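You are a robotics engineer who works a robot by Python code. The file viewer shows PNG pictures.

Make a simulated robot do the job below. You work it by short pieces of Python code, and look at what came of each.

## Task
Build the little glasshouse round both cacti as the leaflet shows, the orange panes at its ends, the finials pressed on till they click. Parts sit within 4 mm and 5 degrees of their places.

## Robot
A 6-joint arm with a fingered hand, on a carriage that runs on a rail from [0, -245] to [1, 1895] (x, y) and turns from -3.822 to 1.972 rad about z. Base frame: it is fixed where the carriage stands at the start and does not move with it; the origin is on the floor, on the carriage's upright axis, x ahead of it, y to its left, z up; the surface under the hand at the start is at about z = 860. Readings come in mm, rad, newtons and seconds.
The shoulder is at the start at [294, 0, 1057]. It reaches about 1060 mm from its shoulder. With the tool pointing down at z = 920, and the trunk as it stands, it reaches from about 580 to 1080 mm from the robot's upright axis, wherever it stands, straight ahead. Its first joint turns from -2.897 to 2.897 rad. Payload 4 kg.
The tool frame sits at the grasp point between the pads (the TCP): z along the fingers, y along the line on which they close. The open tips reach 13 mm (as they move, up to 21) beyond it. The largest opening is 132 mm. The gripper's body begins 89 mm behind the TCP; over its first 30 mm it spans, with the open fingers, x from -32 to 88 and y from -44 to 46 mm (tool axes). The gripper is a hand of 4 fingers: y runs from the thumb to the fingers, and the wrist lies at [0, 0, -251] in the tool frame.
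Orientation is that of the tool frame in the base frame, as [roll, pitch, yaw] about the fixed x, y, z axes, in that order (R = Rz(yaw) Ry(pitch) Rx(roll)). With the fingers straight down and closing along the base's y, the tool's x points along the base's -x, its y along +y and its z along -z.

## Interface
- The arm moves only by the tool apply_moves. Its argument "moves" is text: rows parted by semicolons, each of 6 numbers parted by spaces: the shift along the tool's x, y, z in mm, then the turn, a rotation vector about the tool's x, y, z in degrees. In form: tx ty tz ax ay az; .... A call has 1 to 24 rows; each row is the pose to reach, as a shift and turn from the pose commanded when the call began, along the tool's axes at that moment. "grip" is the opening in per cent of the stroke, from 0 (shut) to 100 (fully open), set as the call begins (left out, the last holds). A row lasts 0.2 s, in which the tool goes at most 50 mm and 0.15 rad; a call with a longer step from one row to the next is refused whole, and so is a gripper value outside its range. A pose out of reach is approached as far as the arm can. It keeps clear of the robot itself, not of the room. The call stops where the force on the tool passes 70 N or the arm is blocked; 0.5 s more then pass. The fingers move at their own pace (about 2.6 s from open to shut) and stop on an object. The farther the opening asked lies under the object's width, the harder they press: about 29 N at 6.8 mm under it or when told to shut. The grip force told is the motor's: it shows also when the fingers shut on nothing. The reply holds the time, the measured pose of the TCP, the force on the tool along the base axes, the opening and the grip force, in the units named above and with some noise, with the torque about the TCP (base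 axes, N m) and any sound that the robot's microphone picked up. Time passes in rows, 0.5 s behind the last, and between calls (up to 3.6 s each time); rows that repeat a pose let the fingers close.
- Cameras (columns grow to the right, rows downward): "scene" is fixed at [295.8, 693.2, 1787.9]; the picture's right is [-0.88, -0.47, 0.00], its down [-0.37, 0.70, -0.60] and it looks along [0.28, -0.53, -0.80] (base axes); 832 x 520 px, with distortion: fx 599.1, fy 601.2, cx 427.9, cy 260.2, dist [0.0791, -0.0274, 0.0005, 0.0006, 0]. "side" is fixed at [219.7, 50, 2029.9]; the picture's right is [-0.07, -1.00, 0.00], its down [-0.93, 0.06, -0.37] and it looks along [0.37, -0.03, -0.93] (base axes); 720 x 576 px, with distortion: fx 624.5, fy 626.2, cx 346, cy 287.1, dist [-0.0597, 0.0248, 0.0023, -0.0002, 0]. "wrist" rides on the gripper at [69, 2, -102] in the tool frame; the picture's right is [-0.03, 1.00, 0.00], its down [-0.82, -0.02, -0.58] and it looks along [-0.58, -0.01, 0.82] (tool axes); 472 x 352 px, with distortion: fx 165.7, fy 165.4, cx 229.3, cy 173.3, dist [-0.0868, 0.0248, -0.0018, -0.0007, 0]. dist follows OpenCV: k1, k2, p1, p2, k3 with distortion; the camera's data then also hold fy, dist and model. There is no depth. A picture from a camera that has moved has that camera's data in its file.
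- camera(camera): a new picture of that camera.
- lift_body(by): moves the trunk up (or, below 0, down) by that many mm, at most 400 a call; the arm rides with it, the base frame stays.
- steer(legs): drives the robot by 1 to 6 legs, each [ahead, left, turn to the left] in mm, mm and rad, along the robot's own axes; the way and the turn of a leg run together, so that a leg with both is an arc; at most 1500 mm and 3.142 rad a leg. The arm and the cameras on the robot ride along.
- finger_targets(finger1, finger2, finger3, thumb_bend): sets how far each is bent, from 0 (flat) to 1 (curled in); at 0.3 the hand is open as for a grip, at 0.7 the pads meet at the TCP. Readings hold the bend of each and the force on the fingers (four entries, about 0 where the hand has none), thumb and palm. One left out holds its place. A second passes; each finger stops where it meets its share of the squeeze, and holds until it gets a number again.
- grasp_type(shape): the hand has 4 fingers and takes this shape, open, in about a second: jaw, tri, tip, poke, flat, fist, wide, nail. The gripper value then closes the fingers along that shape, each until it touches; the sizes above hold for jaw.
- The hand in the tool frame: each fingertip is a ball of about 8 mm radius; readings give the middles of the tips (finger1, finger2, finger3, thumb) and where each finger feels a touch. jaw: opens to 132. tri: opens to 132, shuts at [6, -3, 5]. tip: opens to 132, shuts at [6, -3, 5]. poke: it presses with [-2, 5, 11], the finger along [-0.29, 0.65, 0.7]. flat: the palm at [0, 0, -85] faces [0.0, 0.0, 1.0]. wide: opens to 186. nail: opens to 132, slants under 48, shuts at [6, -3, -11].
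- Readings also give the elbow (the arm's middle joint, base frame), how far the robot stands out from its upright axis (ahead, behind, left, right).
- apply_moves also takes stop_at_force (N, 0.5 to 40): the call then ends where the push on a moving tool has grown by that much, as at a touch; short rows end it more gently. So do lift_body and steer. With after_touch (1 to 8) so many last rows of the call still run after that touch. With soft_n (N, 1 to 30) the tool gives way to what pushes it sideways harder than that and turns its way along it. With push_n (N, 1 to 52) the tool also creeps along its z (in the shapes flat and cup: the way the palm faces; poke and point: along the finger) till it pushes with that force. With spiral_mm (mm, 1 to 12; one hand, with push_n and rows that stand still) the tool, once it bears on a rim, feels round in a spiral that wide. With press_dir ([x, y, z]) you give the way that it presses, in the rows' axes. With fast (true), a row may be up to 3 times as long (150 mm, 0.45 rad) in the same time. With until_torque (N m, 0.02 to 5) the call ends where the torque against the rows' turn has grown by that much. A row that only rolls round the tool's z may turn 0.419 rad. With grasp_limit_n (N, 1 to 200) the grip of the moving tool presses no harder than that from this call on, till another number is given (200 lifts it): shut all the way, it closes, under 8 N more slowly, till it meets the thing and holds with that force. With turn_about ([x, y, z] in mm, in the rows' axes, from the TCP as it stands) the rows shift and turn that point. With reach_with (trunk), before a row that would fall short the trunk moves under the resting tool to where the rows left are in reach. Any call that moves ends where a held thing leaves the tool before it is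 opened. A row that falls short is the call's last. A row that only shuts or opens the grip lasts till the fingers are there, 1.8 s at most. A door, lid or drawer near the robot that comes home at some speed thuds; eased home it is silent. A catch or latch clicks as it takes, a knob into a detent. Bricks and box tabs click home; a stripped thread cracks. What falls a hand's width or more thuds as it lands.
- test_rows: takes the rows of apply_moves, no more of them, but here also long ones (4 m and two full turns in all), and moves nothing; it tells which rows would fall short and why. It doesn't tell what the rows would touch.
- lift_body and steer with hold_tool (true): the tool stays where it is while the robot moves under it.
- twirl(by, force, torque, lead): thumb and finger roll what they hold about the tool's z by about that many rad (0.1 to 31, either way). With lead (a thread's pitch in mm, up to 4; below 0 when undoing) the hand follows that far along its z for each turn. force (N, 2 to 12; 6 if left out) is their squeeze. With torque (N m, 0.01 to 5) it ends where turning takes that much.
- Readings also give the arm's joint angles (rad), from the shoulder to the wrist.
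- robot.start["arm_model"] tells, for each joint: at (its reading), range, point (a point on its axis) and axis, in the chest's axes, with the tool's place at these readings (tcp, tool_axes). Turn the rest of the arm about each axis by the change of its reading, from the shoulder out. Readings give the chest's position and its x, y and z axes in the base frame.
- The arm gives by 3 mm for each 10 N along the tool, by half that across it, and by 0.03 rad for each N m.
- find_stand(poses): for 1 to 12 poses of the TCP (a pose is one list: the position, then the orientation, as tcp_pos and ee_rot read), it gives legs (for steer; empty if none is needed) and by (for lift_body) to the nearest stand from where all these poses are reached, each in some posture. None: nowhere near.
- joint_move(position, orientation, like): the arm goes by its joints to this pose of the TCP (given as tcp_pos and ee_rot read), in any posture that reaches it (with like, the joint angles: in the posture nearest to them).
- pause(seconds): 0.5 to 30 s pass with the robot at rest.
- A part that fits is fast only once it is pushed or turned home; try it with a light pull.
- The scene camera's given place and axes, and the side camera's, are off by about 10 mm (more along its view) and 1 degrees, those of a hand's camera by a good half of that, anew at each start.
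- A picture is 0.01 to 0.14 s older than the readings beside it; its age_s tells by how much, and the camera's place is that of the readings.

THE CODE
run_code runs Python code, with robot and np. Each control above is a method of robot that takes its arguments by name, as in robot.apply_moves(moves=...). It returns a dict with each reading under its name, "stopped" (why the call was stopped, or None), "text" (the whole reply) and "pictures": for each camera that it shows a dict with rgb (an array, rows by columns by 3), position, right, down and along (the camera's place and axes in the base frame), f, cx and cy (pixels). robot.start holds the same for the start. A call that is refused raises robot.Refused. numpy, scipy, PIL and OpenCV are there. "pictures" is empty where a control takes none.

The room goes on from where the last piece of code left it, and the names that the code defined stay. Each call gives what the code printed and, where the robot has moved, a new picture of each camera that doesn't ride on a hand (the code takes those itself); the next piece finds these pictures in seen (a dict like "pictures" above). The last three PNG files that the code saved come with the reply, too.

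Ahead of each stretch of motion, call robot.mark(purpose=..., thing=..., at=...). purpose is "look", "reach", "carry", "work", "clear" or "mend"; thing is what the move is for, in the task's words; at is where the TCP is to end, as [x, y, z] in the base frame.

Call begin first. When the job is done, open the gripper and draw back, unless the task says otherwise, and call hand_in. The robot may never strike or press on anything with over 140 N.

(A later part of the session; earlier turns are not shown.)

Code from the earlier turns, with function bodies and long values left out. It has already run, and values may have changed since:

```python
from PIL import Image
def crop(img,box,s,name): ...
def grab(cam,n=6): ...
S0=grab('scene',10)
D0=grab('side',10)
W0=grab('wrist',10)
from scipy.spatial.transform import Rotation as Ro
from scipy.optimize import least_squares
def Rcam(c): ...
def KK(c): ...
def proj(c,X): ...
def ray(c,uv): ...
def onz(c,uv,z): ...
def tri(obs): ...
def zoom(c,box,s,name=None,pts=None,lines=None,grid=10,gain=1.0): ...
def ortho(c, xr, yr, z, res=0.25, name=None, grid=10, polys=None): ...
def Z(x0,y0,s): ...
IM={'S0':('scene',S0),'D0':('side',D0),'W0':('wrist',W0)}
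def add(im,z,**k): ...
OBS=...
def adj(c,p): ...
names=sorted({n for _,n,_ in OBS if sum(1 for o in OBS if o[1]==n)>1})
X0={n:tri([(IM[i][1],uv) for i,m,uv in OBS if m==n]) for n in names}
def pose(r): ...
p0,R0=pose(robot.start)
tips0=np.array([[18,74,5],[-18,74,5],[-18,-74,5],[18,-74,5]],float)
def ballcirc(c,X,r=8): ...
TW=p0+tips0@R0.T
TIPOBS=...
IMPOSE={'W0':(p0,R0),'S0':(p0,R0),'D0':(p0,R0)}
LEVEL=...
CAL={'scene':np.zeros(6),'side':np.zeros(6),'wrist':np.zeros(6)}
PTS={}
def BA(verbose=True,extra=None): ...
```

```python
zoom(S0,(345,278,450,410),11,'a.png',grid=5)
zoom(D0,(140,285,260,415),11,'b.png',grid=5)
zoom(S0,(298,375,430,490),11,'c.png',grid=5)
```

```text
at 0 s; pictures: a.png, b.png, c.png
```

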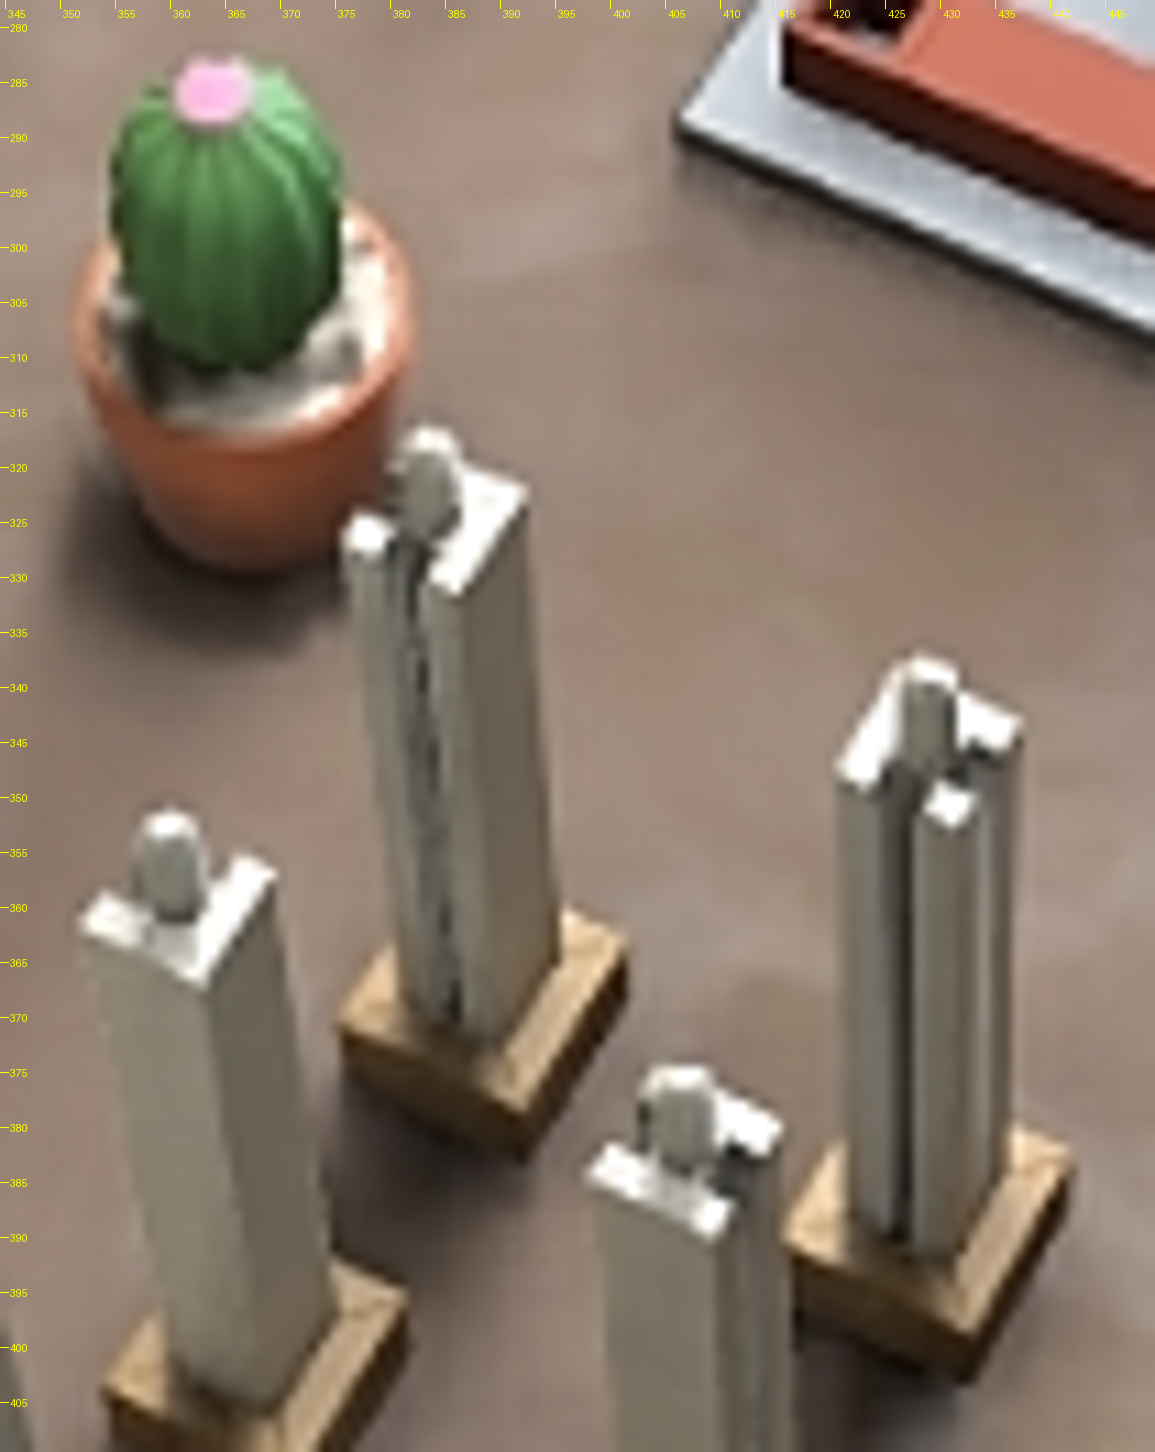

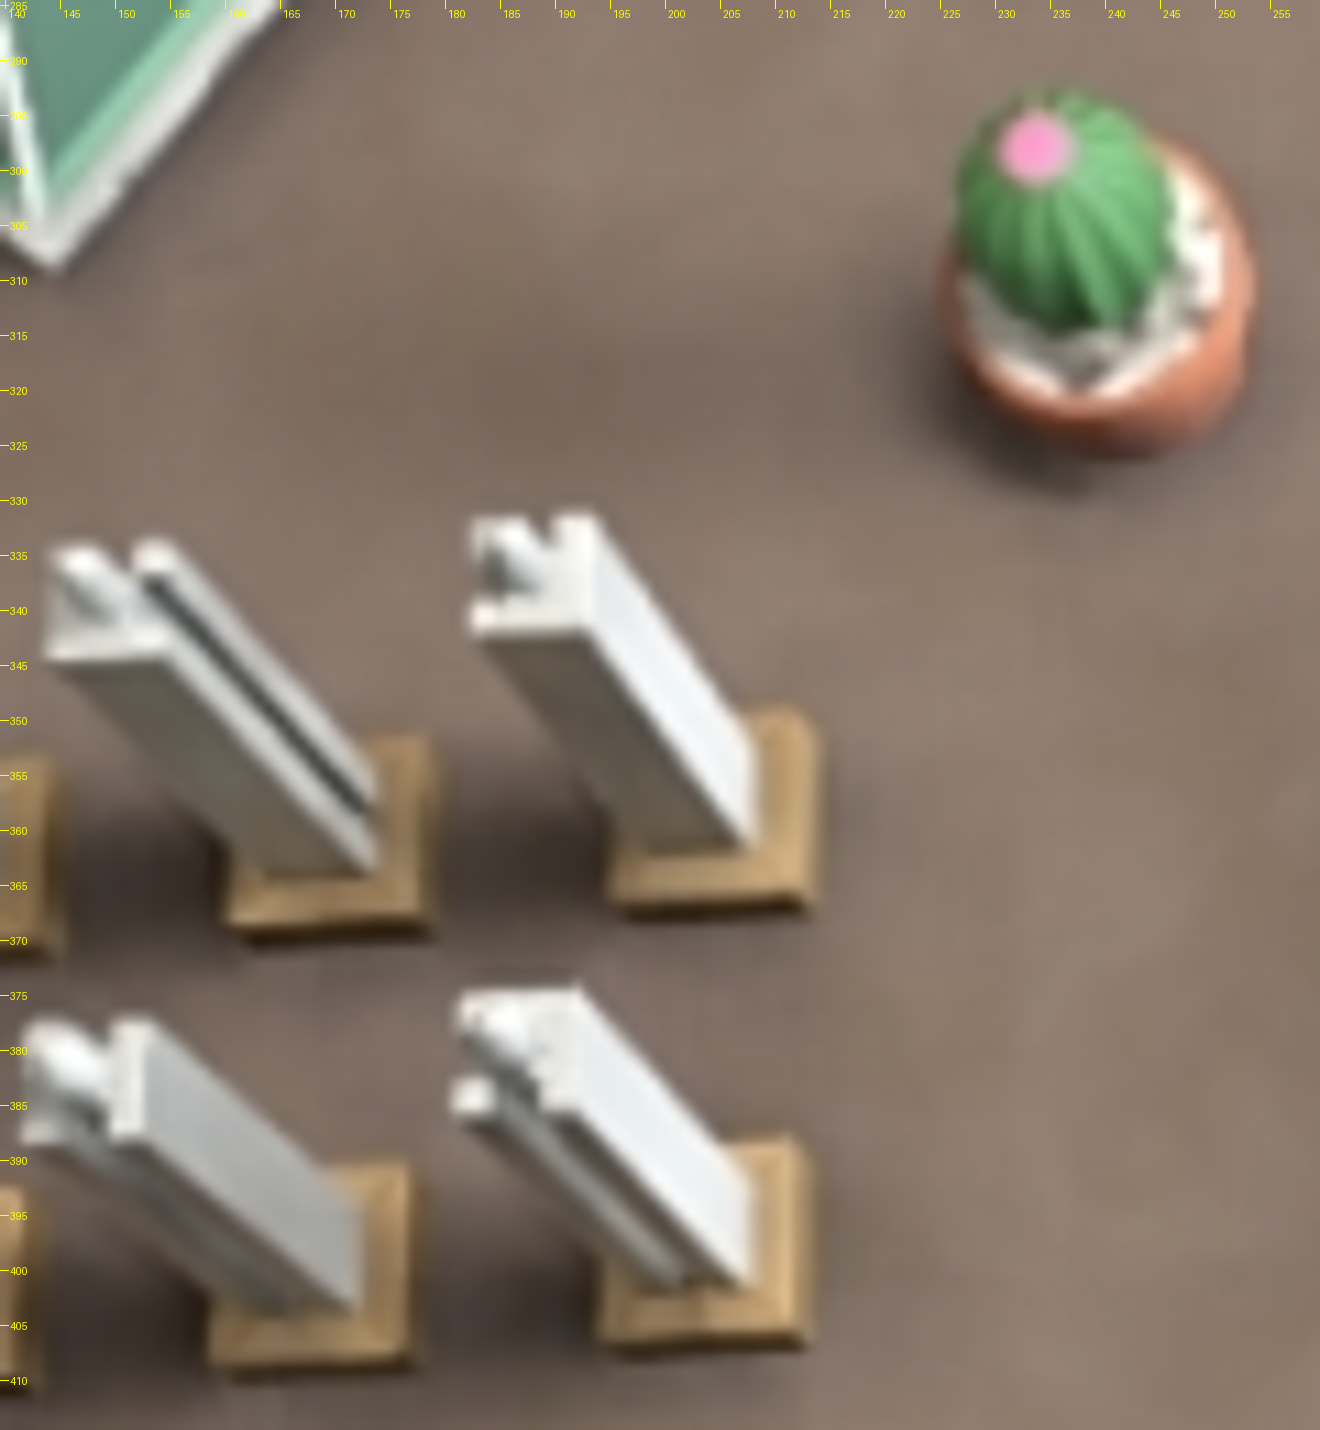

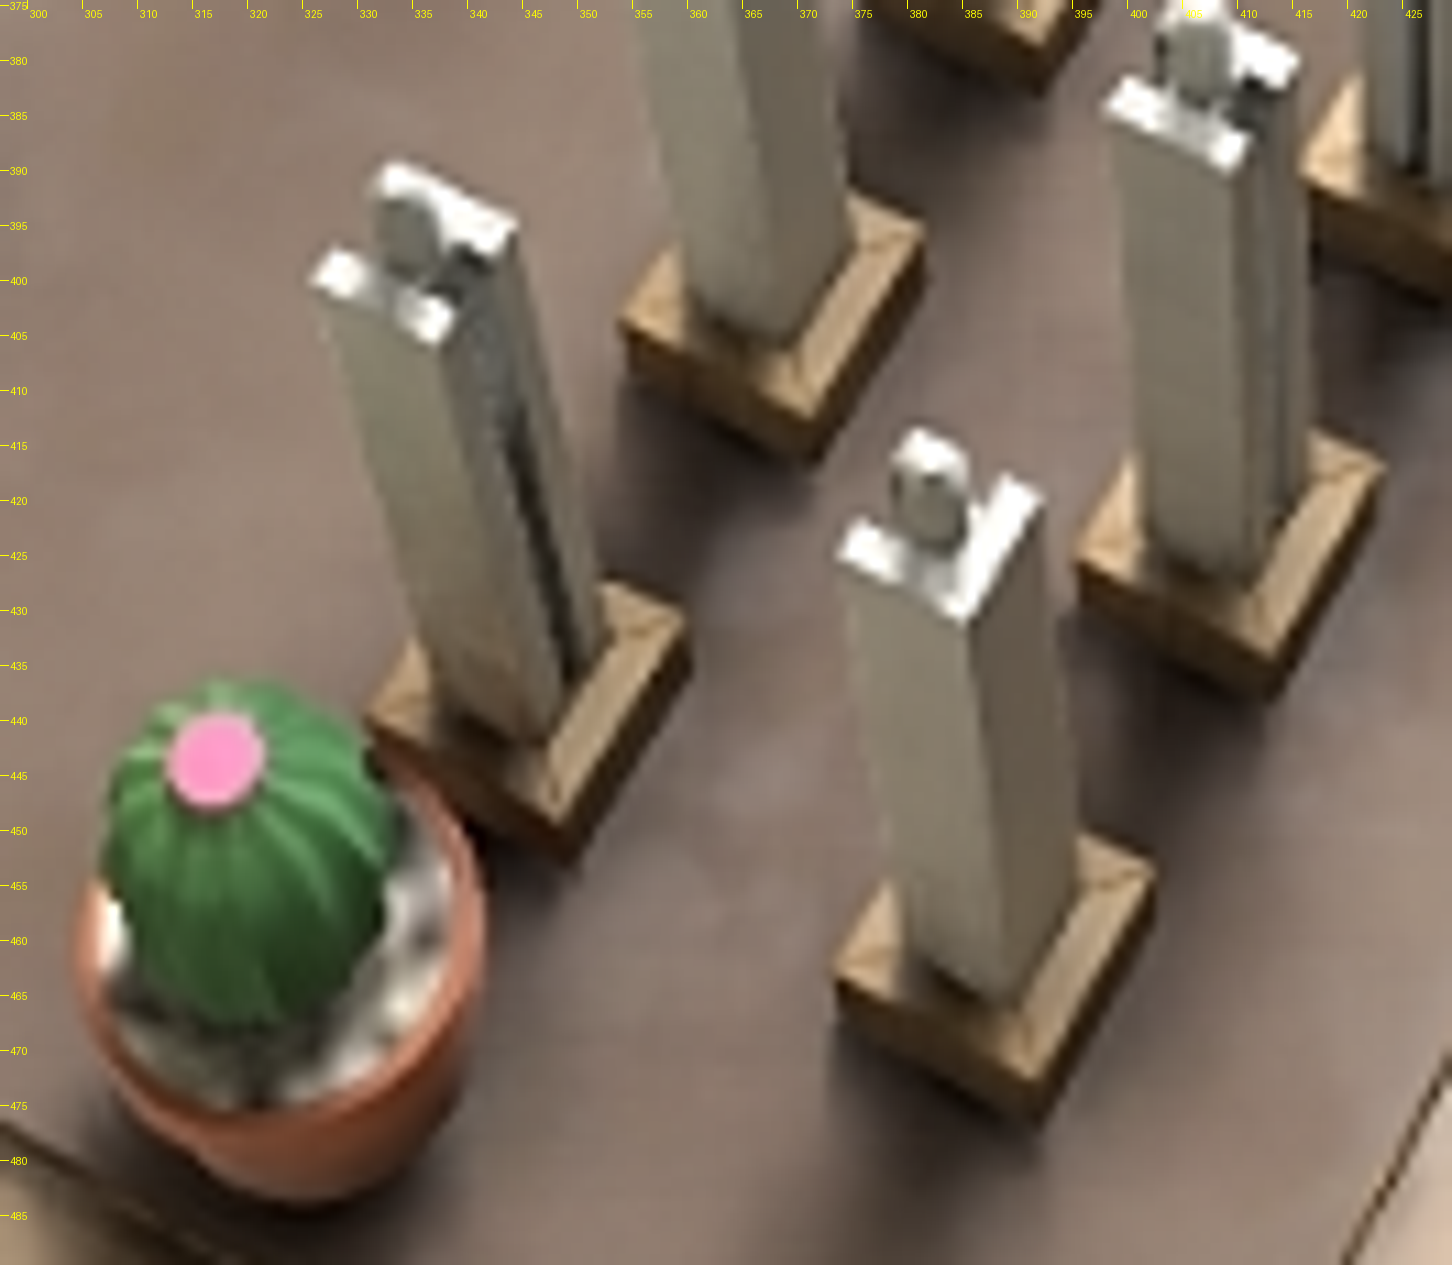

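```python
zoom(D0,(78,325,185,418),13,'a.png',grid=5)
zoom(S0,(372,160,455,275),12,'b.png',grid=5)
```

```text
at 0 s; pictures: a.png, b.png
```

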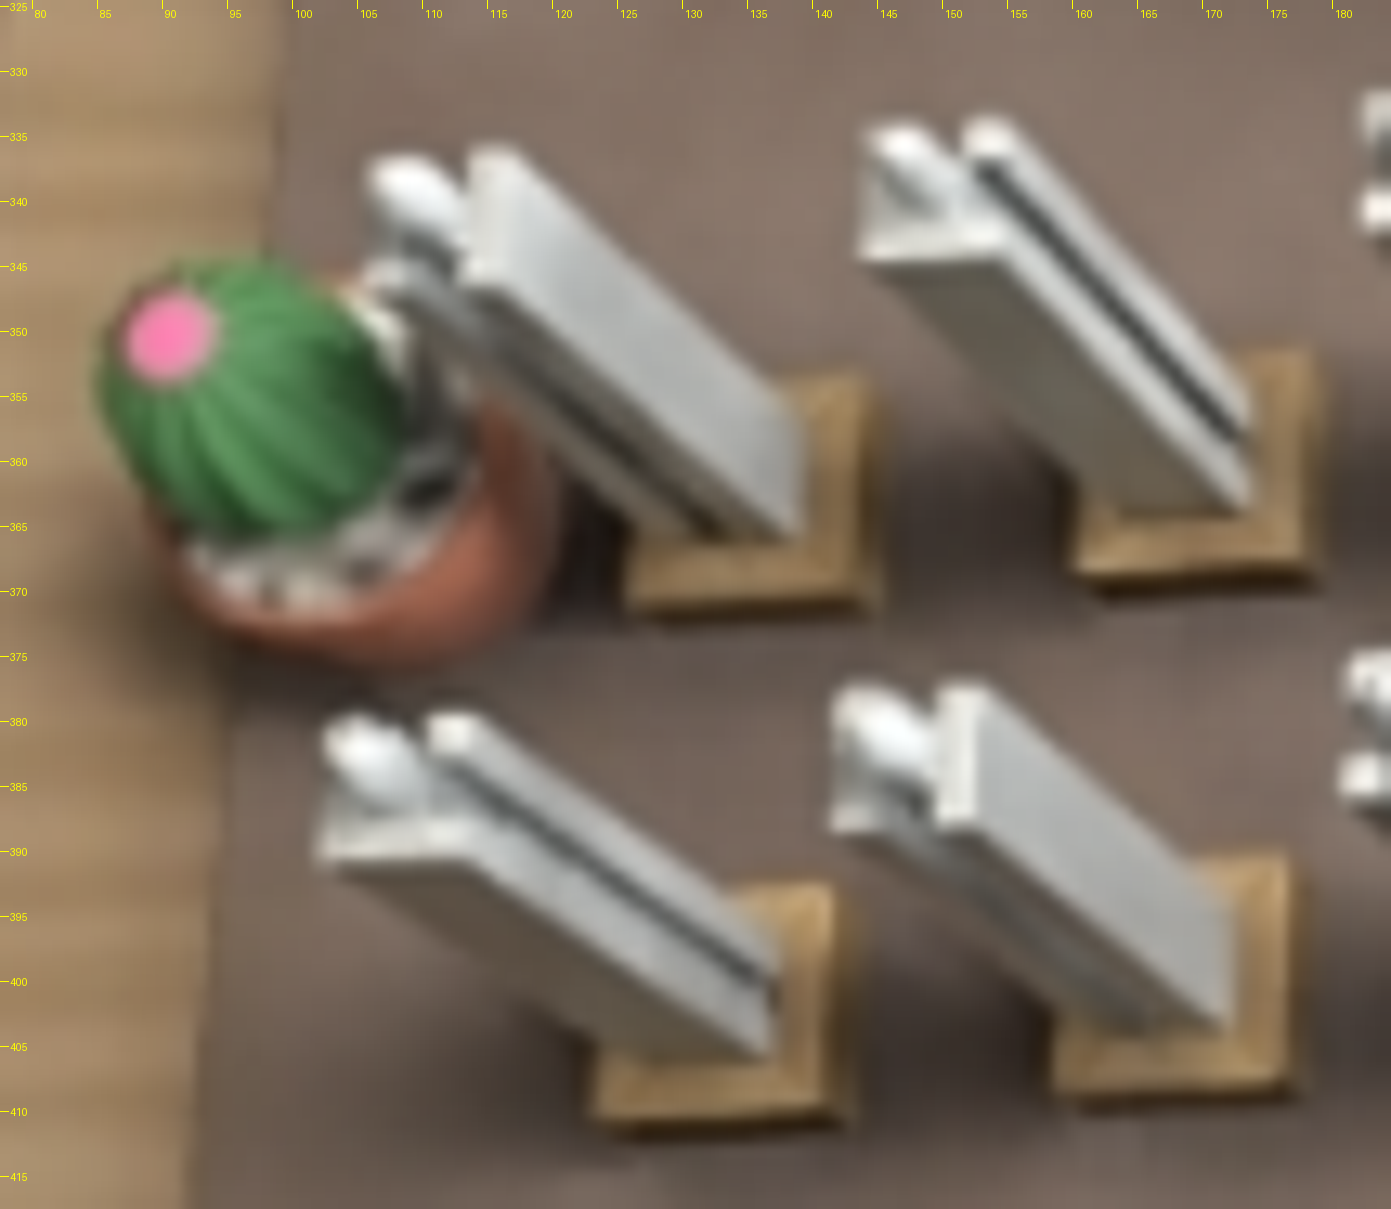

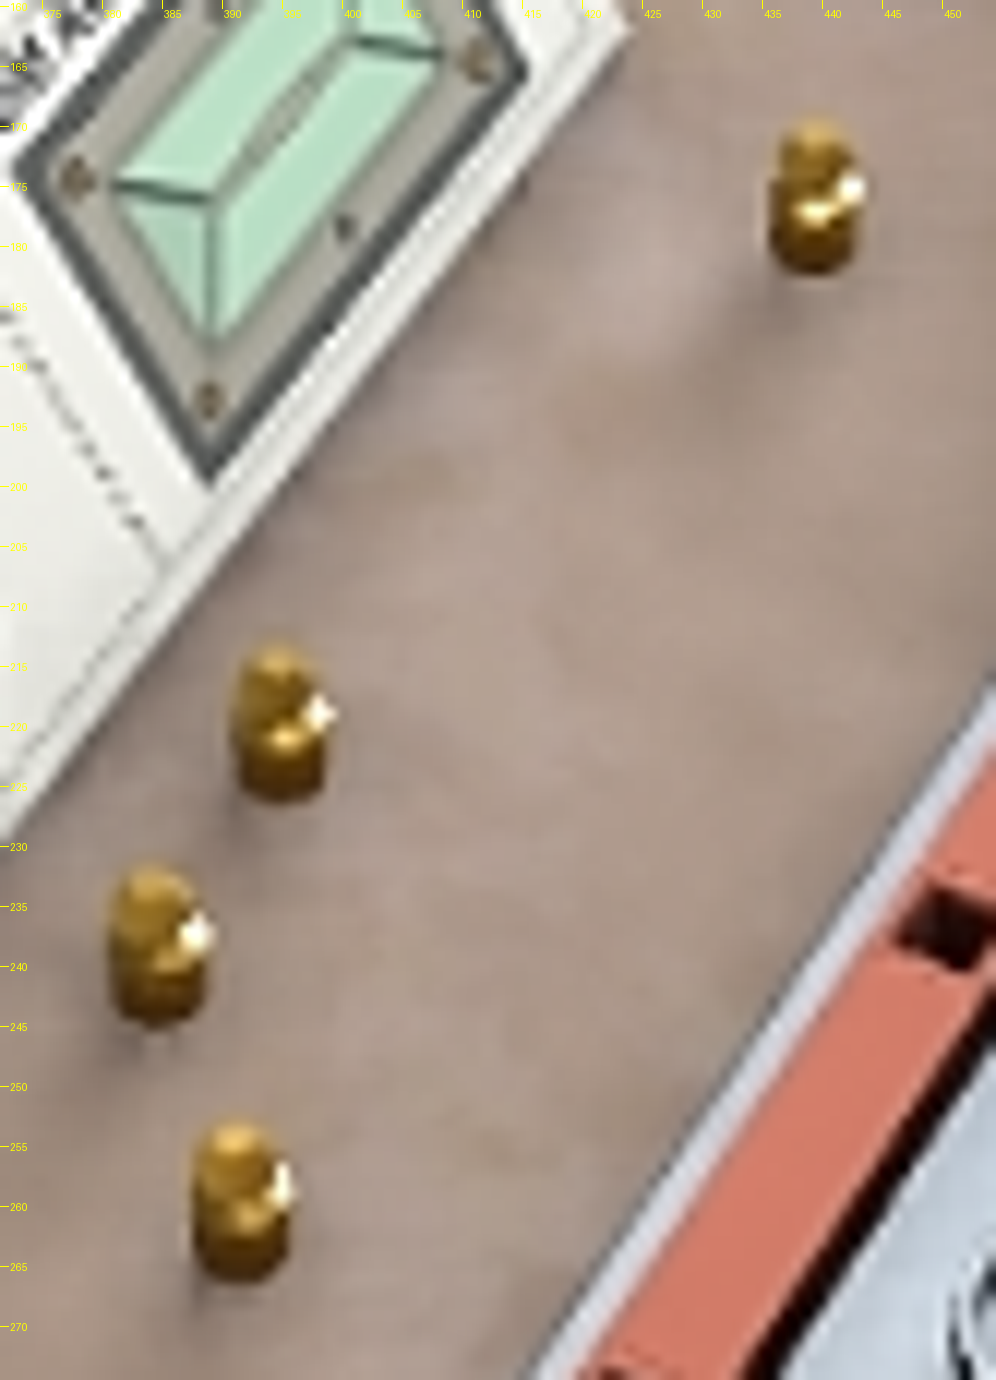

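```python
# post top corners: n = near(-x), f = far, l=+y, r=-y
add('S0',Z(345,278,11),Cnl=(455,594),Cnr=(528,489),Cfl=(343,541),Fnl=(955,826),Fnr=(1024,722),Ffl=(836,774),Bnl=(203,986),Bnr=(277,872),Bfl=(79,923),Enl=(714,1238),Enr=(784,1127),Efl=(587,1172),
    kCnl=(522,1108),kCnr=(630,940),kCfl=(335,1020),kFnl=(968,1329),kFnr=(1077,1158),kFfl=(780,1235),kCnlb=(524,1163),kFnlb=(968,1383))
add('D0',Z(140,285,11),Cnl=(469,635),Cnr=(590,630),Cfl=(472,518),Cfr=(594,513),Fnl=(451,1114),Fnr=(575,1108),Ffl=(459,993),Ffr=(581,988),Bnl=(44,660),Bnr=(165,655),Enl=(21,1143),Enr=(144,1137),Efr=(150,1018),
    kCnl=(609,902),kCnr=(812,895),kFnl=(596,1343),kFnr=(803,1333))
add('S0',Z(298,375,11),Anl=(438,344),Anr=(518,223),Afl=(310,276),Dnl=(966,620),Dnr=(1044,494),Dfl=(836,551),kAnl=(560,818),kAnr=(686,620),kAfl=(364,716),kDnl=(1040,1078),kDnr=(1157,873),kDfl=(834,970),kEnl=(1272,654),kEnr=(1386,467),kEfl=(1074,557),kBnl=(812,412),kBnr=(925,229),kBfl=(618,318))
add('D0',Z(78,325,13),Anl=(364,292),Anr=(505,286),Dnl=(317,864),Dnr=(466,857),kAnl=(623,603),kAnr=(868,595),kDnl=(590,1120),kDnr=(835,1110),kEnl=(1052,1095),kEnr=(1293,1085),kBnl=(1073,577),kBnr=(1313,568))
LEVEL+= [[a+b for a in 'ABCDEF' for b in ['nl','nr','fl','fr']],['k'+a+b for a in 'ABCDEF' for b in ['nl','nr','fl']]]
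C=BA()
for n in PTS:
    if n[0] in 'ABCDEFk' or n in ['fl1','fl2','sFL','sNR','pFL','rL','rR','mFL','hFL','hNL']: print(n,np.round(PTS[n],1))
zt=PTS['Cnl'][2]
for i,n,uv in OBS:
    if n[0] in 'ABCDEF' and n not in PTS: print(n,onz(C[i],uv,zt).round(1))
def fitz(c,uv,xy):
    d=ray(c,uv)[0]; t=np.dot(np.array(xy)-c['position'][:2],d[:2])/np.dot(d[:2],d[:2]); return (c['position']+t*d).round(1)
z=Z(345,278,11)
print('holder bottom',fitz(C['S0'],z(524,1163),PTS['kCnl'][:2]),fitz(C['S0'],z(968,1383),PTS['kFnl'][:2]))
print('pin top',fitz(C['S0'],z(429,436),(PTS['Cfl']+PTS['Cnr'])[:2]/2),fitz(C['S0'],z(923,664),(PTS['Ffl']+PTS['Fnr'])[:2]/2),fitz(C['S0'],z(170,820),(PTS['Bnl']+[9,-9,0])[:2]))
def circ(c,ctr,r,z):
    t=np.linspace(0,2*np.pi,60); return proj(c,np.c_[ctr[0]+r*np.cos(t),ctr[1]+r*np.sin(t),np.full(60,z)])
a=zoom(C['S0'],(345,278,390,335),14,lines=[circ(C['S0'],PTS['fl1'],26,915),circ(C['S0'],PTS['fl1'],21,869)])
b=zoom(C['S0'],(298,432,345,489),14,lines=[circ(C['S0'],PTS['fl2'],26,915),circ(C['S0'],PTS['fl2'],21,869)])
def hcat(ims,name):
    W=sum(i.width for i in ims);H=max(i.height for i in ims); o=Image.new('RGB',(W,H));x=0
    for i in ims: o.paste(i,(x,0)); x+=i.width
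    o.save(name)
hcat([a,b],'a.png')
a=zoom(C['D0'],(220,285,260,330),14,lines=[circ(C['D0'],PTS['fl1'],26,915),circ(C['D0'],PTS['fl1'],21,869)])
b=zoom(C['W0'],(385,110,472,160),10,lines=[circ(C['W0'],PTS['fl1'],26,915),circ(C['W0'],PTS['fl1'],21,869)])
hcat([a,b],'b.png')
```

```text
scene [11.4  3.1 11.8] [-0.67 -0.02 -0.08]
side [-8.4 -4.8  7. ] [-0.54 -0.36  0.13]
wrist [  3.1  -1.9 -12.6] [ 0.31 -0.06  0.17]
tipd [1.29701399 0.14714445] cost 66.83552308233551
S0 rms 0.21 [] 
D0 rms 0.25 [] 
W0 rms 0.21 [] [ 0. -0. -0.]
fl1 [649.9 225.6 969.7]
fl2 [567.8 479.4 969.7]
hFL [ 878.5 -309.9  872.1]
hNL [ 666.3 -372.4  872.4]
mFL [952.2 507.4 862.9]
pFL [620.6 140.  875.3]
rL [540.2  56.3 882.3]
rR [540.1 -44.2 882.3]
sFL [596.4 115.8 894.4]
sNR [ 486.1 -104.4  894.4]
Anl [ 557.4  435.8 1015. ]
Anr [ 557.3  417.7 1014.9]
Bnl [ 557.2  371.  1015. ]
Bnr [ 557.2  352.5 1015. ]
Cfl [ 575.6  305.7 1015. ]
Cnl [ 557.5  305.8 1015. ]
Cnr [ 557.1  287.1 1015. ]
Dnl [ 482.3  436.  1015. ]
Dnr [ 482.   417.7 1014.9]
Enl [ 482.2  370.8 1015. ]
Enr [ 481.9  353.  1014.9]
Ffl [ 500.3  305.8 1015. ]
Fnl [ 482.4  305.9 1015.1]
Fnr [ 481.8  287.7 1015. ]
kAnl [551.2 443.  882.8]
kAnr [550.7 410.1 882.6]
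kBnl [550.9 377.4 882.8]
kBnr [550.6 344.6 882.6]
kCnl [551.1 312.1 882.8]
kCnr [550.5 279.1 882.6]
kDnl [475.8 442.8 882.8]
kDnr [475.4 410.4 882.6]
kEnl [475.7 377.7 882.8]
kEnr [474.8 345.1 882.6]
kFnl [475.9 312.6 882.8]
kFnr [474.8 279.6 882.6]
Bfl [[ 576.   370.6 1015. ]]
Efl [[ 500.7  370.4 1015. ]]
Cfr [[ 575.7  286.9 1015. ]]
Ffr [[ 500.6  287.3 1015. ]]
Efr [[ 500.2  352.3 1015. ]]
Afl [[ 576.2  435.6 1015. ]]
Dfl [[ 500.5  435.7 1015. ]]
holder bottom [551.4 312.3 866.1] [475.9 312.6 867. ]
pin top [ 566.1  296.2 1034.6] [ 491.5  297.  1036. ] [ 565.7  361.5 1035.9]
at 0 s; pictures: a.png, b.png
```

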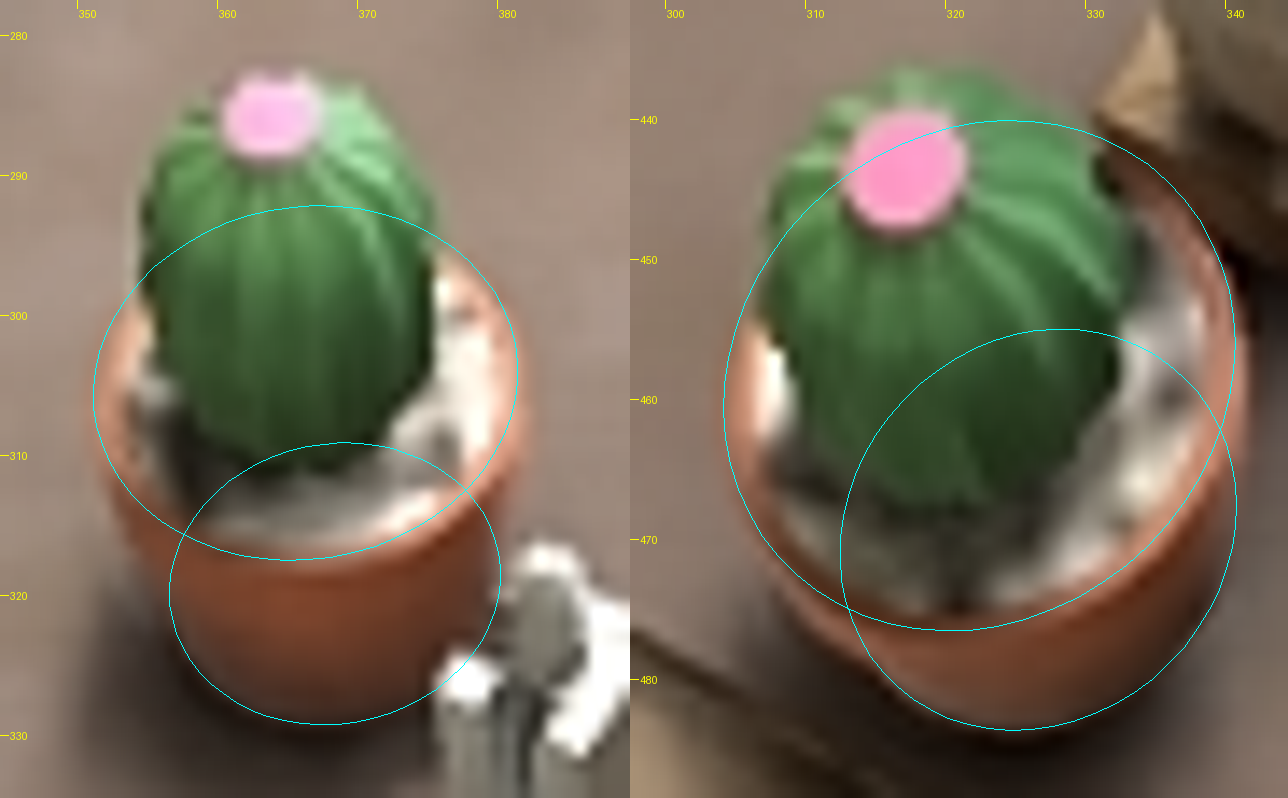

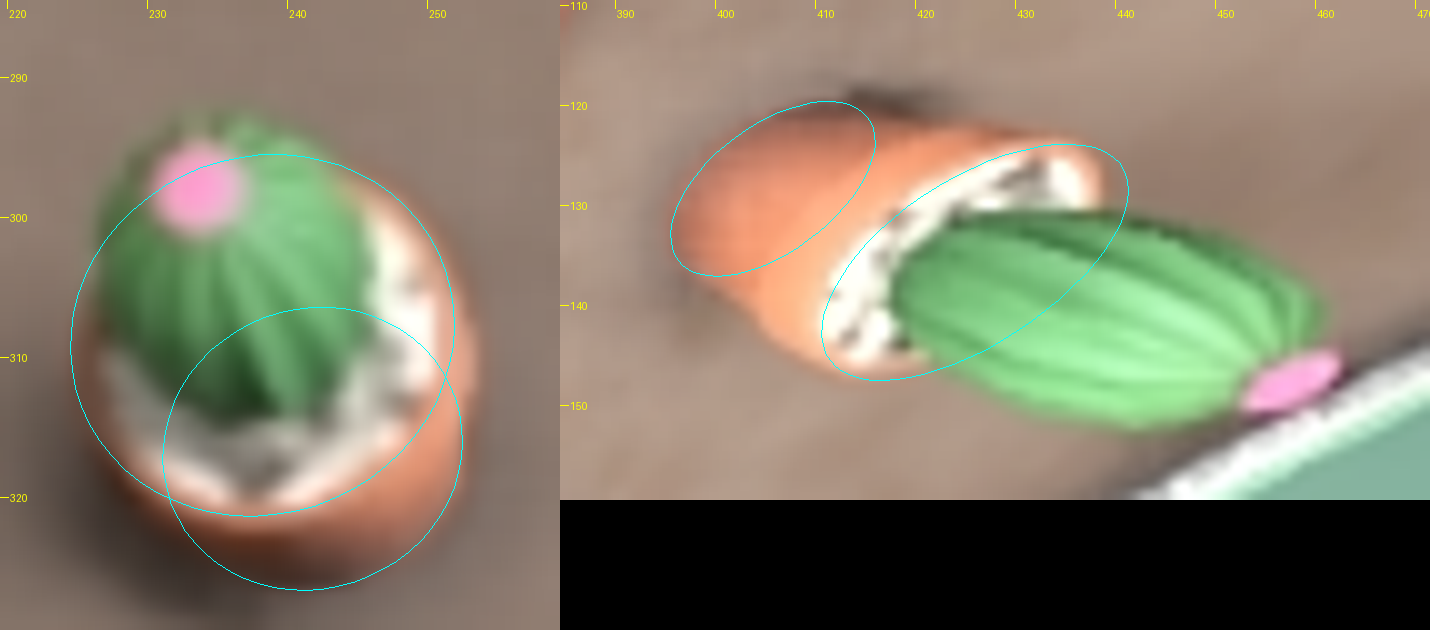

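```python
def RP(psi,tilt=None):
    a=np.radians(psi); x=np.array([np.cos(a),np.sin(a),0]); z=np.array([0,0,-1.]); R=np.c_[x,np.cross(z,x),z]
    return R if tilt is None else Ro.from_rotvec(np.radians(tilt)).as_matrix()@R
ST={'p':np.array([593.9+0.,-190.6,1112.6]),'psi':180.,'tilt':np.zeros(3)}
LAST={'r':robot.start}
def rows_from(poses):
    R0=RP(ST['psi'],ST['tilt']); out=[]
    for p,psi,tl in poses:
        t=R0.T@(np.array(p)-ST['p']); a=np.degrees(Ro.from_matrix(R0.T@RP(psi,tl)).as_rotvec())
        out.append(' '.join('%.3f'%v for v in np.r_[t,a]))
    return '; '.join(out)
def plan(wps,v=42,blend=35,acc=16,vend=None):
    # wps: list of (xyz, psi or None[, tilt]); rounded corners, eased speed; returns poses per row
    Q=[np.r_[ST['p'],ST['psi'],ST['tilt']]]
    for w in wps:
        Q.append(np.r_[np.array(w[0],float),Q[-1][3] if w[1] is None else w[1],Q[-1][4:] if len(w)<3 else w[2]])
    Q=np.array(Q); k=v/7.6
    def dist(a,b): return max(np.linalg.norm(a[:3]-b[:3]),k*np.linalg.norm(a[3:]-b[3:]))
    D=[Q[0]]
    for i in range(1,len(Q)-1):
        l1=dist(Q[i-1],Q[i]);l2=dist(Q[i],Q[i+1]); b=blend if np.isscalar(blend) else blend[i-1]
        a=Q[i]+(Q[i-1]-Q[i])*min(b/max(l1,1e-6),.5); c=Q[i]+(Q[i+1]-Q[i])*min(b/max(l2,1e-6),.5)
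        for t in np.linspace(0,1,12): D.append((1-t)**2*a+2*t*(1-t)*Q[i]+t*t*c)
    D.append(Q[-1]); D=np.array(D)
    s=np.r_[0,np.cumsum([dist(D[i],D[i+1])+1e-9 for i in range(len(D)-1)])]; L=s[-1]
    ae=acc if vend is None else vend
    for n in range(1,200):
        st=np.minimum(v,np.minimum(acc*(np.arange(n)+.7),ae*(np.arange(n)[::-1]+.6)))
        if st.sum()>=L: break
    ss=np.cumsum(st)*L/st.sum()
    R=np.array([np.interp(ss,s,D[:,j]) for j in range(7)]).T
    return [(r[:3],r[3],r[4:]) for r in R]
def brief(r):
    p,R=pose(r); e=np.degrees(Ro.from_matrix(R@RP(ST['psi'],ST['tilt']).T).as_rotvec())
    print('t',r['time_s'],'tcp',p,'err',np.round(p-ST['p'],1),'rot',np.round(e,2),'F',r['ft_force'],'T',r['wrist_torque'],'gap',r['finger_gap'],'gf',r['finger_force'],'stop',r['stopped'])
    for l in r['text'].split('\n'):
        if l.split(':')[0] not in ('time_s','tcp_pos','ee_rot','ft_force','wrist_torque','finger_gap','finger_force','shape','bend','finger forces','fingertips','joint angles','elbow','trunk travel left (down, up)','robot x, y, heading','stands out','chest position','chest axes'): print('   ',l)
def run(poses,**kw):
    for i in range(0,len(poses),24):
        ch=poses[i:i+24]
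        r=robot.apply_moves(moves=rows_from(ch),**kw); LAST['r']=r
        ST['p'],ST['psi'],ST['tilt']=np.array(ch[-1][0],float),ch[-1][1],np.array(ch[-1][2],float)
        if r['stopped']: break
    brief(r); return r
def go(wps,v=42,blend=35,acc=16,vend=None,hold=0,**kw):
    ps=plan(wps,v,blend,acc,vend); ps+= [ps[-1]]*hold
    return run(ps,**kw)
def test(wps):
    ps=[(np.array(w[0],float),w[1],np.zeros(3) if len(w)<3 else w[2]) for w in wps]
    print(robot.test_rows(moves=rows_from(ps))['text'])
test([((648,224,1112),200),((648,224,1040),225),((648,224,906),225),((648,224,1000),225),((540,-44,1000),180),((540,-44,915),180),((540,-44,1100),180),((568,480,1100),90),((568,480,906),90),((568,480,1150),90),((540,56,1150),90),((540,56,915),90)])
for psi in (180,90):
  for z in (1000,1020,1150):
    print(psi,z); test([((486,-104,1150),psi),((486,-104,z),psi),((486,6,z),psi),((486,116,z),psi)])
```

```text
would fall short: row 6, 7, 12 (row 6: joint 3 at its end (1 is at the shoulder); short by 71.0 mm and 0.0 rad; the last pose is in reach with the trunk moved by -100.0 mm; with reach_with the robot looks for a place from which the rows are in reach)
fingertips at the last pose, as now bent (base frame): [[614.0, 74.0, 910.0], [614.0, 38.0, 910.0], [466.0, 38.0, 910.0], [466.0, 74.0, 910.0]]
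180 1000
would fall short: row 2, 3, 4 (row 2: joint 3 at its end (1 is at the shoulder); short by 24.0 mm and 0.0 rad; the last pose is in reach with the trunk moved by -50.0 mm; with reach_with the robot looks for a place from which the rows are in reach)
fingertips at the last pose, as now bent (base frame): [[468.0, 190.0, 995.0], [504.0, 190.0, 995.0], [504.0, 42.0, 995.0], [468.0, 42.0, 995.0]]
180 1020
would fall short: row 2, 3, 4 (row 2: joint 3 at its end (1 is at the shoulder); short by 4.0 mm and 0.0 rad; another posture of the arm reaches the last pose; with reach_with the robot looks for a place from which the rows are in reach)
fingertips at the last pose, as now bent (base frame): [[468.0, 190.0, 1015.0], [504.0, 190.0, 1015.0], [504.0, 42.0, 1015.0], [468.0, 42.0, 1015.0]]
180 1150
every row is in reach
fingertips at the last pose, as now bent (base frame): [[468.0, 190.0, 1145.0], [504.0, 190.0, 1145.0], [504.0, 42.0, 1145.0], [468.0, 42.0, 1145.0]]
90 1000
would fall short: row 2, 3, 4 (row 2: joint 3 at its end (1 is at the shoulder); short by 22.0 mm and 0.0 rad; the last pose is in reach with the trunk moved by -50.0 mm; with reach_with the robot looks for a place from which the rows are in reach)
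fingertips at the last pose, as now bent (base frame): [[560.0, 134.0, 995.0], [560.0, 98.0, 995.0], [412.0, 98.0, 995.0], [412.0, 134.0, 995.0]]
90 1020
would fall short: row 3, 4 (row 3: joint 3 at its end (1 is at the shoulder); short by 111.0 mm and 0.0 rad; another posture of the arm reaches the last pose; with reach_with the robot looks for a place from which the rows are in reach)
fingertips at the last pose, as now bent (base frame): [[560.0, 134.0, 1015.0], [560.0, 98.0, 1015.0], [412.0, 98.0, 1015.0], [412.0, 134.0, 1015.0]]
90 1150
every row is in reach
fingertips at the last pose, as now bent (base frame): [[560.0, 134.0, 1145.0], [560.0, 98.0, 1145.0], [412.0, 98.0, 1145.0], [412.0, 134.0, 1145.0]]
at 0 s; pictures: scene, side
```

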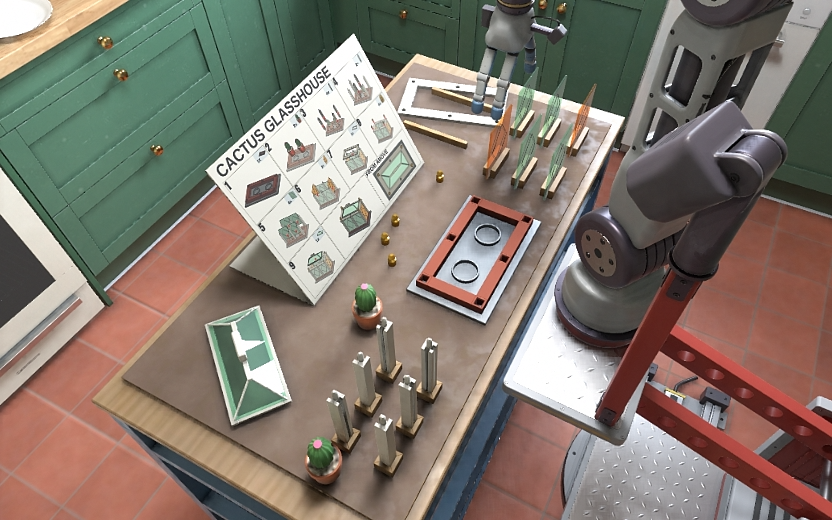

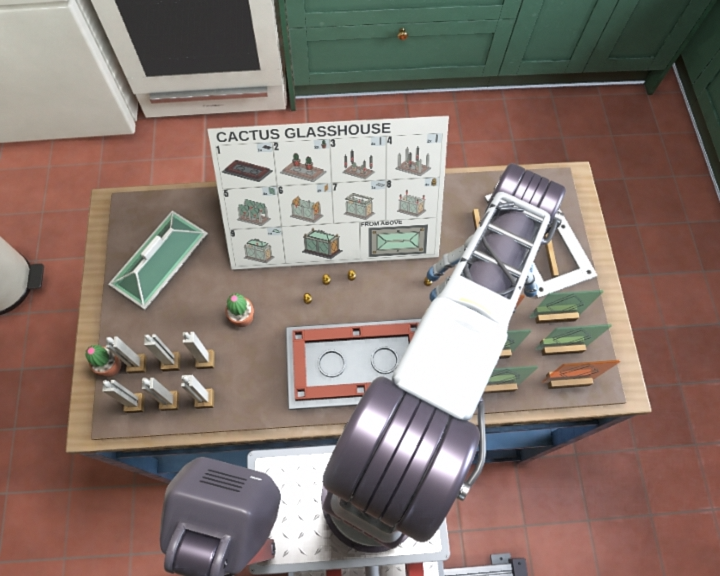

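```python
zoom(S0,(480,220,832,520),3.5,'a.png',grid=20)
zoom(D0,(150,400,560,576),3.4,'b.png',grid=20)
print(tri([(C['S0'],np.array([503,383.])),(C['D0'],np.array([248,452.]))]))
print(onz(C['D0'],[[340,446],[340,437],[340,428]],865))
AM=robot.start['arm_model']
def FK(q,dz=0):
    T=np.eye(4); J=[]
    for i in range(7):
        ax=np.array(AM['axis'][i],float); pt=np.array(AM['point'][i],float)
        J.append((T@np.r_[pt,1])[:3])
        if np.linalg.norm(ax)<.5: continue
        R=Ro.from_rotvec(ax/np.linalg.norm(ax)*(q[i]-AM['at'][i])).as_matrix(); M=np.eye(4); M[:3,:3]=R; M[:3,3]=pt-R@pt; T=T@M
    o=np.array([293.9,0.1,1057.5+dz])
    return (T@np.r_[AM['tcp'],1])[:3]+o,T[:3,:3]@np.array(AM['tool_axes']).T,np.array(J)+o
def IK(p,psi,dz=0):
    az=np.arctan2(p[1],p[0]-294); q0=np.array([-az,0,0,2.,0,1.14,np.radians(90-psi)+az])
    def f(v):
        q=q0.copy(); q[[0,1,3,5,6]]=v; P,R,_=FK(q,dz); return np.r_[P-p,200*Ro.from_matrix(R@RP(psi).T).as_rotvec()]
    s=least_squares(f,q0[[0,1,3,5,6]]); return s.x.round(2),round(s.cost,1)
for dz in (-100,-130,-160):
    print(dz)
    for p,psi in [((540,-44,912),180),((486,6,1000),90),((486,6,1180),180),((541,6,1080),180),((800,-400,875),180),((785,395,930),180),((568,480,906),90),((480,-390,980),90),((720,20,875),180)]:
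        print('  ',p,IK(np.array(p,float),psi,dz))
print(robot.find_stand(poses=[[540,-44,912,np.pi,0,np.pi],[486,6,1000,np.pi,0,np.pi],[486,6,1180,np.pi,0,np.pi],[800,-400,875,np.pi,0,np.pi],[785,395,930,np.pi,0,np.pi]])['text'])
```

```text
(array([391.31327119, 219.0555116 , 852.03167242]), [array([-0.21, -0.12]), array([-0.  ,  0.22])])
[[389.39406841  49.75568054 865.        ]
 [405.52709313  48.68730359 865.        ]
 [421.81931232  47.60852638 865.        ]]
-100
   (540, -44, 912) (array([ 0.18, -0.24,  2.52,  0.86, -1.75]), np.float64(0.0))
   (486, 6, 1000) (array([-0.03, -0.51,  2.45,  1.21,  0.03]), np.float64(0.0))
   (486, 6, 1180) (array([-0.03, -0.52,  1.97,  1.69, -1.54]), np.float64(0.0))
   (541, 6, 1080) (array([-0.02, -0.4 ,  2.16,  1.38, -1.55]), np.float64(0.0))
   (800, -400, 875) (array([ 0.67,  0.67,  1.39,  1.09, -2.24]), np.float64(0.0))
   (785, 395, 930) (array([-0.68,  0.59,  1.38,  1.18, -0.89]), np.float64(0.0))
   (568, 480, 906) (array([-1.05,  0.43,  1.71,  1.  ,  1.05]), np.float64(0.0))
   (480, -390, 980) (array([ 1.13,  0.1 ,  1.97,  1.07, -1.13]), np.float64(0.0))
   (720, 20, 875) (array([-0.05,  0.22,  2.13,  0.79, -1.52]), np.float64(0.0))
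-130
   (540, -44, 912) (array([ 0.18, -0.29,  2.47,  0.96, -1.75]), np.float64(0.0))
   (486, 6, 1000) (array([-0.03, -0.53,  2.37,  1.3 ,  0.03]), np.float64(0.0))
   (486, 6, 1180) (array([-0.03, -0.5 ,  1.88,  1.77, -1.54]), np.float64(0.0))
   (541, 6, 1080) (array([-0.02, -0.41,  2.09,  1.46, -1.55]), np.float64(0.0))
   (800, -400, 875) (array([ 0.67,  0.64,  1.35,  1.15, -2.24]), np.float64(0.0))
   (785, 395, 930) (array([-0.68,  0.57,  1.33,  1.24, -0.89]), np.float64(0.0))
   (568, 480, 906) (array([-1.05,  0.4 ,  1.67,  1.07,  1.05]), np.float64(0.0))
   (480, -390, 980) (array([ 1.13,  0.08,  1.91,  1.15, -1.13]), np.float64(0.0))
   (720, 20, 875) (array([-0.05,  0.18,  2.1 ,  0.87, -1.52]), np.float64(0.0))
-160
   (540, -44, 912) (array([ 0.18, -0.33,  2.41,  1.06, -1.75]), np.float64(0.0))
   (486, 6, 1000) (array([-0.03, -0.54,  2.3 ,  1.39,  0.03]), np.float64(0.0))
   (486, 6, 1180) (array([-0.03, -0.48,  1.78,  1.84, -1.54]), np.float64(0.0))
   (541, 6, 1080) (array([-0.02, -0.4 ,  2.01,  1.54, -1.55]), np.float64(0.0))
   (800, -400, 875) (array([ 0.67,  0.62,  1.31,  1.22, -2.24]), np.float64(0.0))
   (785, 395, 930) (array([-0.68,  0.55,  1.27,  1.32, -0.89]), np.float64(0.0))
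   (568, 480, 906) (array([-1.05,  0.38,  1.62,  1.14,  1.05]), np.float64(0.0))
   (480, -390, 980) (array([ 1.13,  0.06,  1.85,  1.23, -1.13]), np.float64(0.0))
   (720, 20, 875) (array([-0.05,  0.14,  2.05,  0.95, -1.52]), np.float64(0.0))
legs: [[0.0, 74.7, 0.0]]
by: -100.0
at 0 s; pictures: scene, side, a.png, b.png
```

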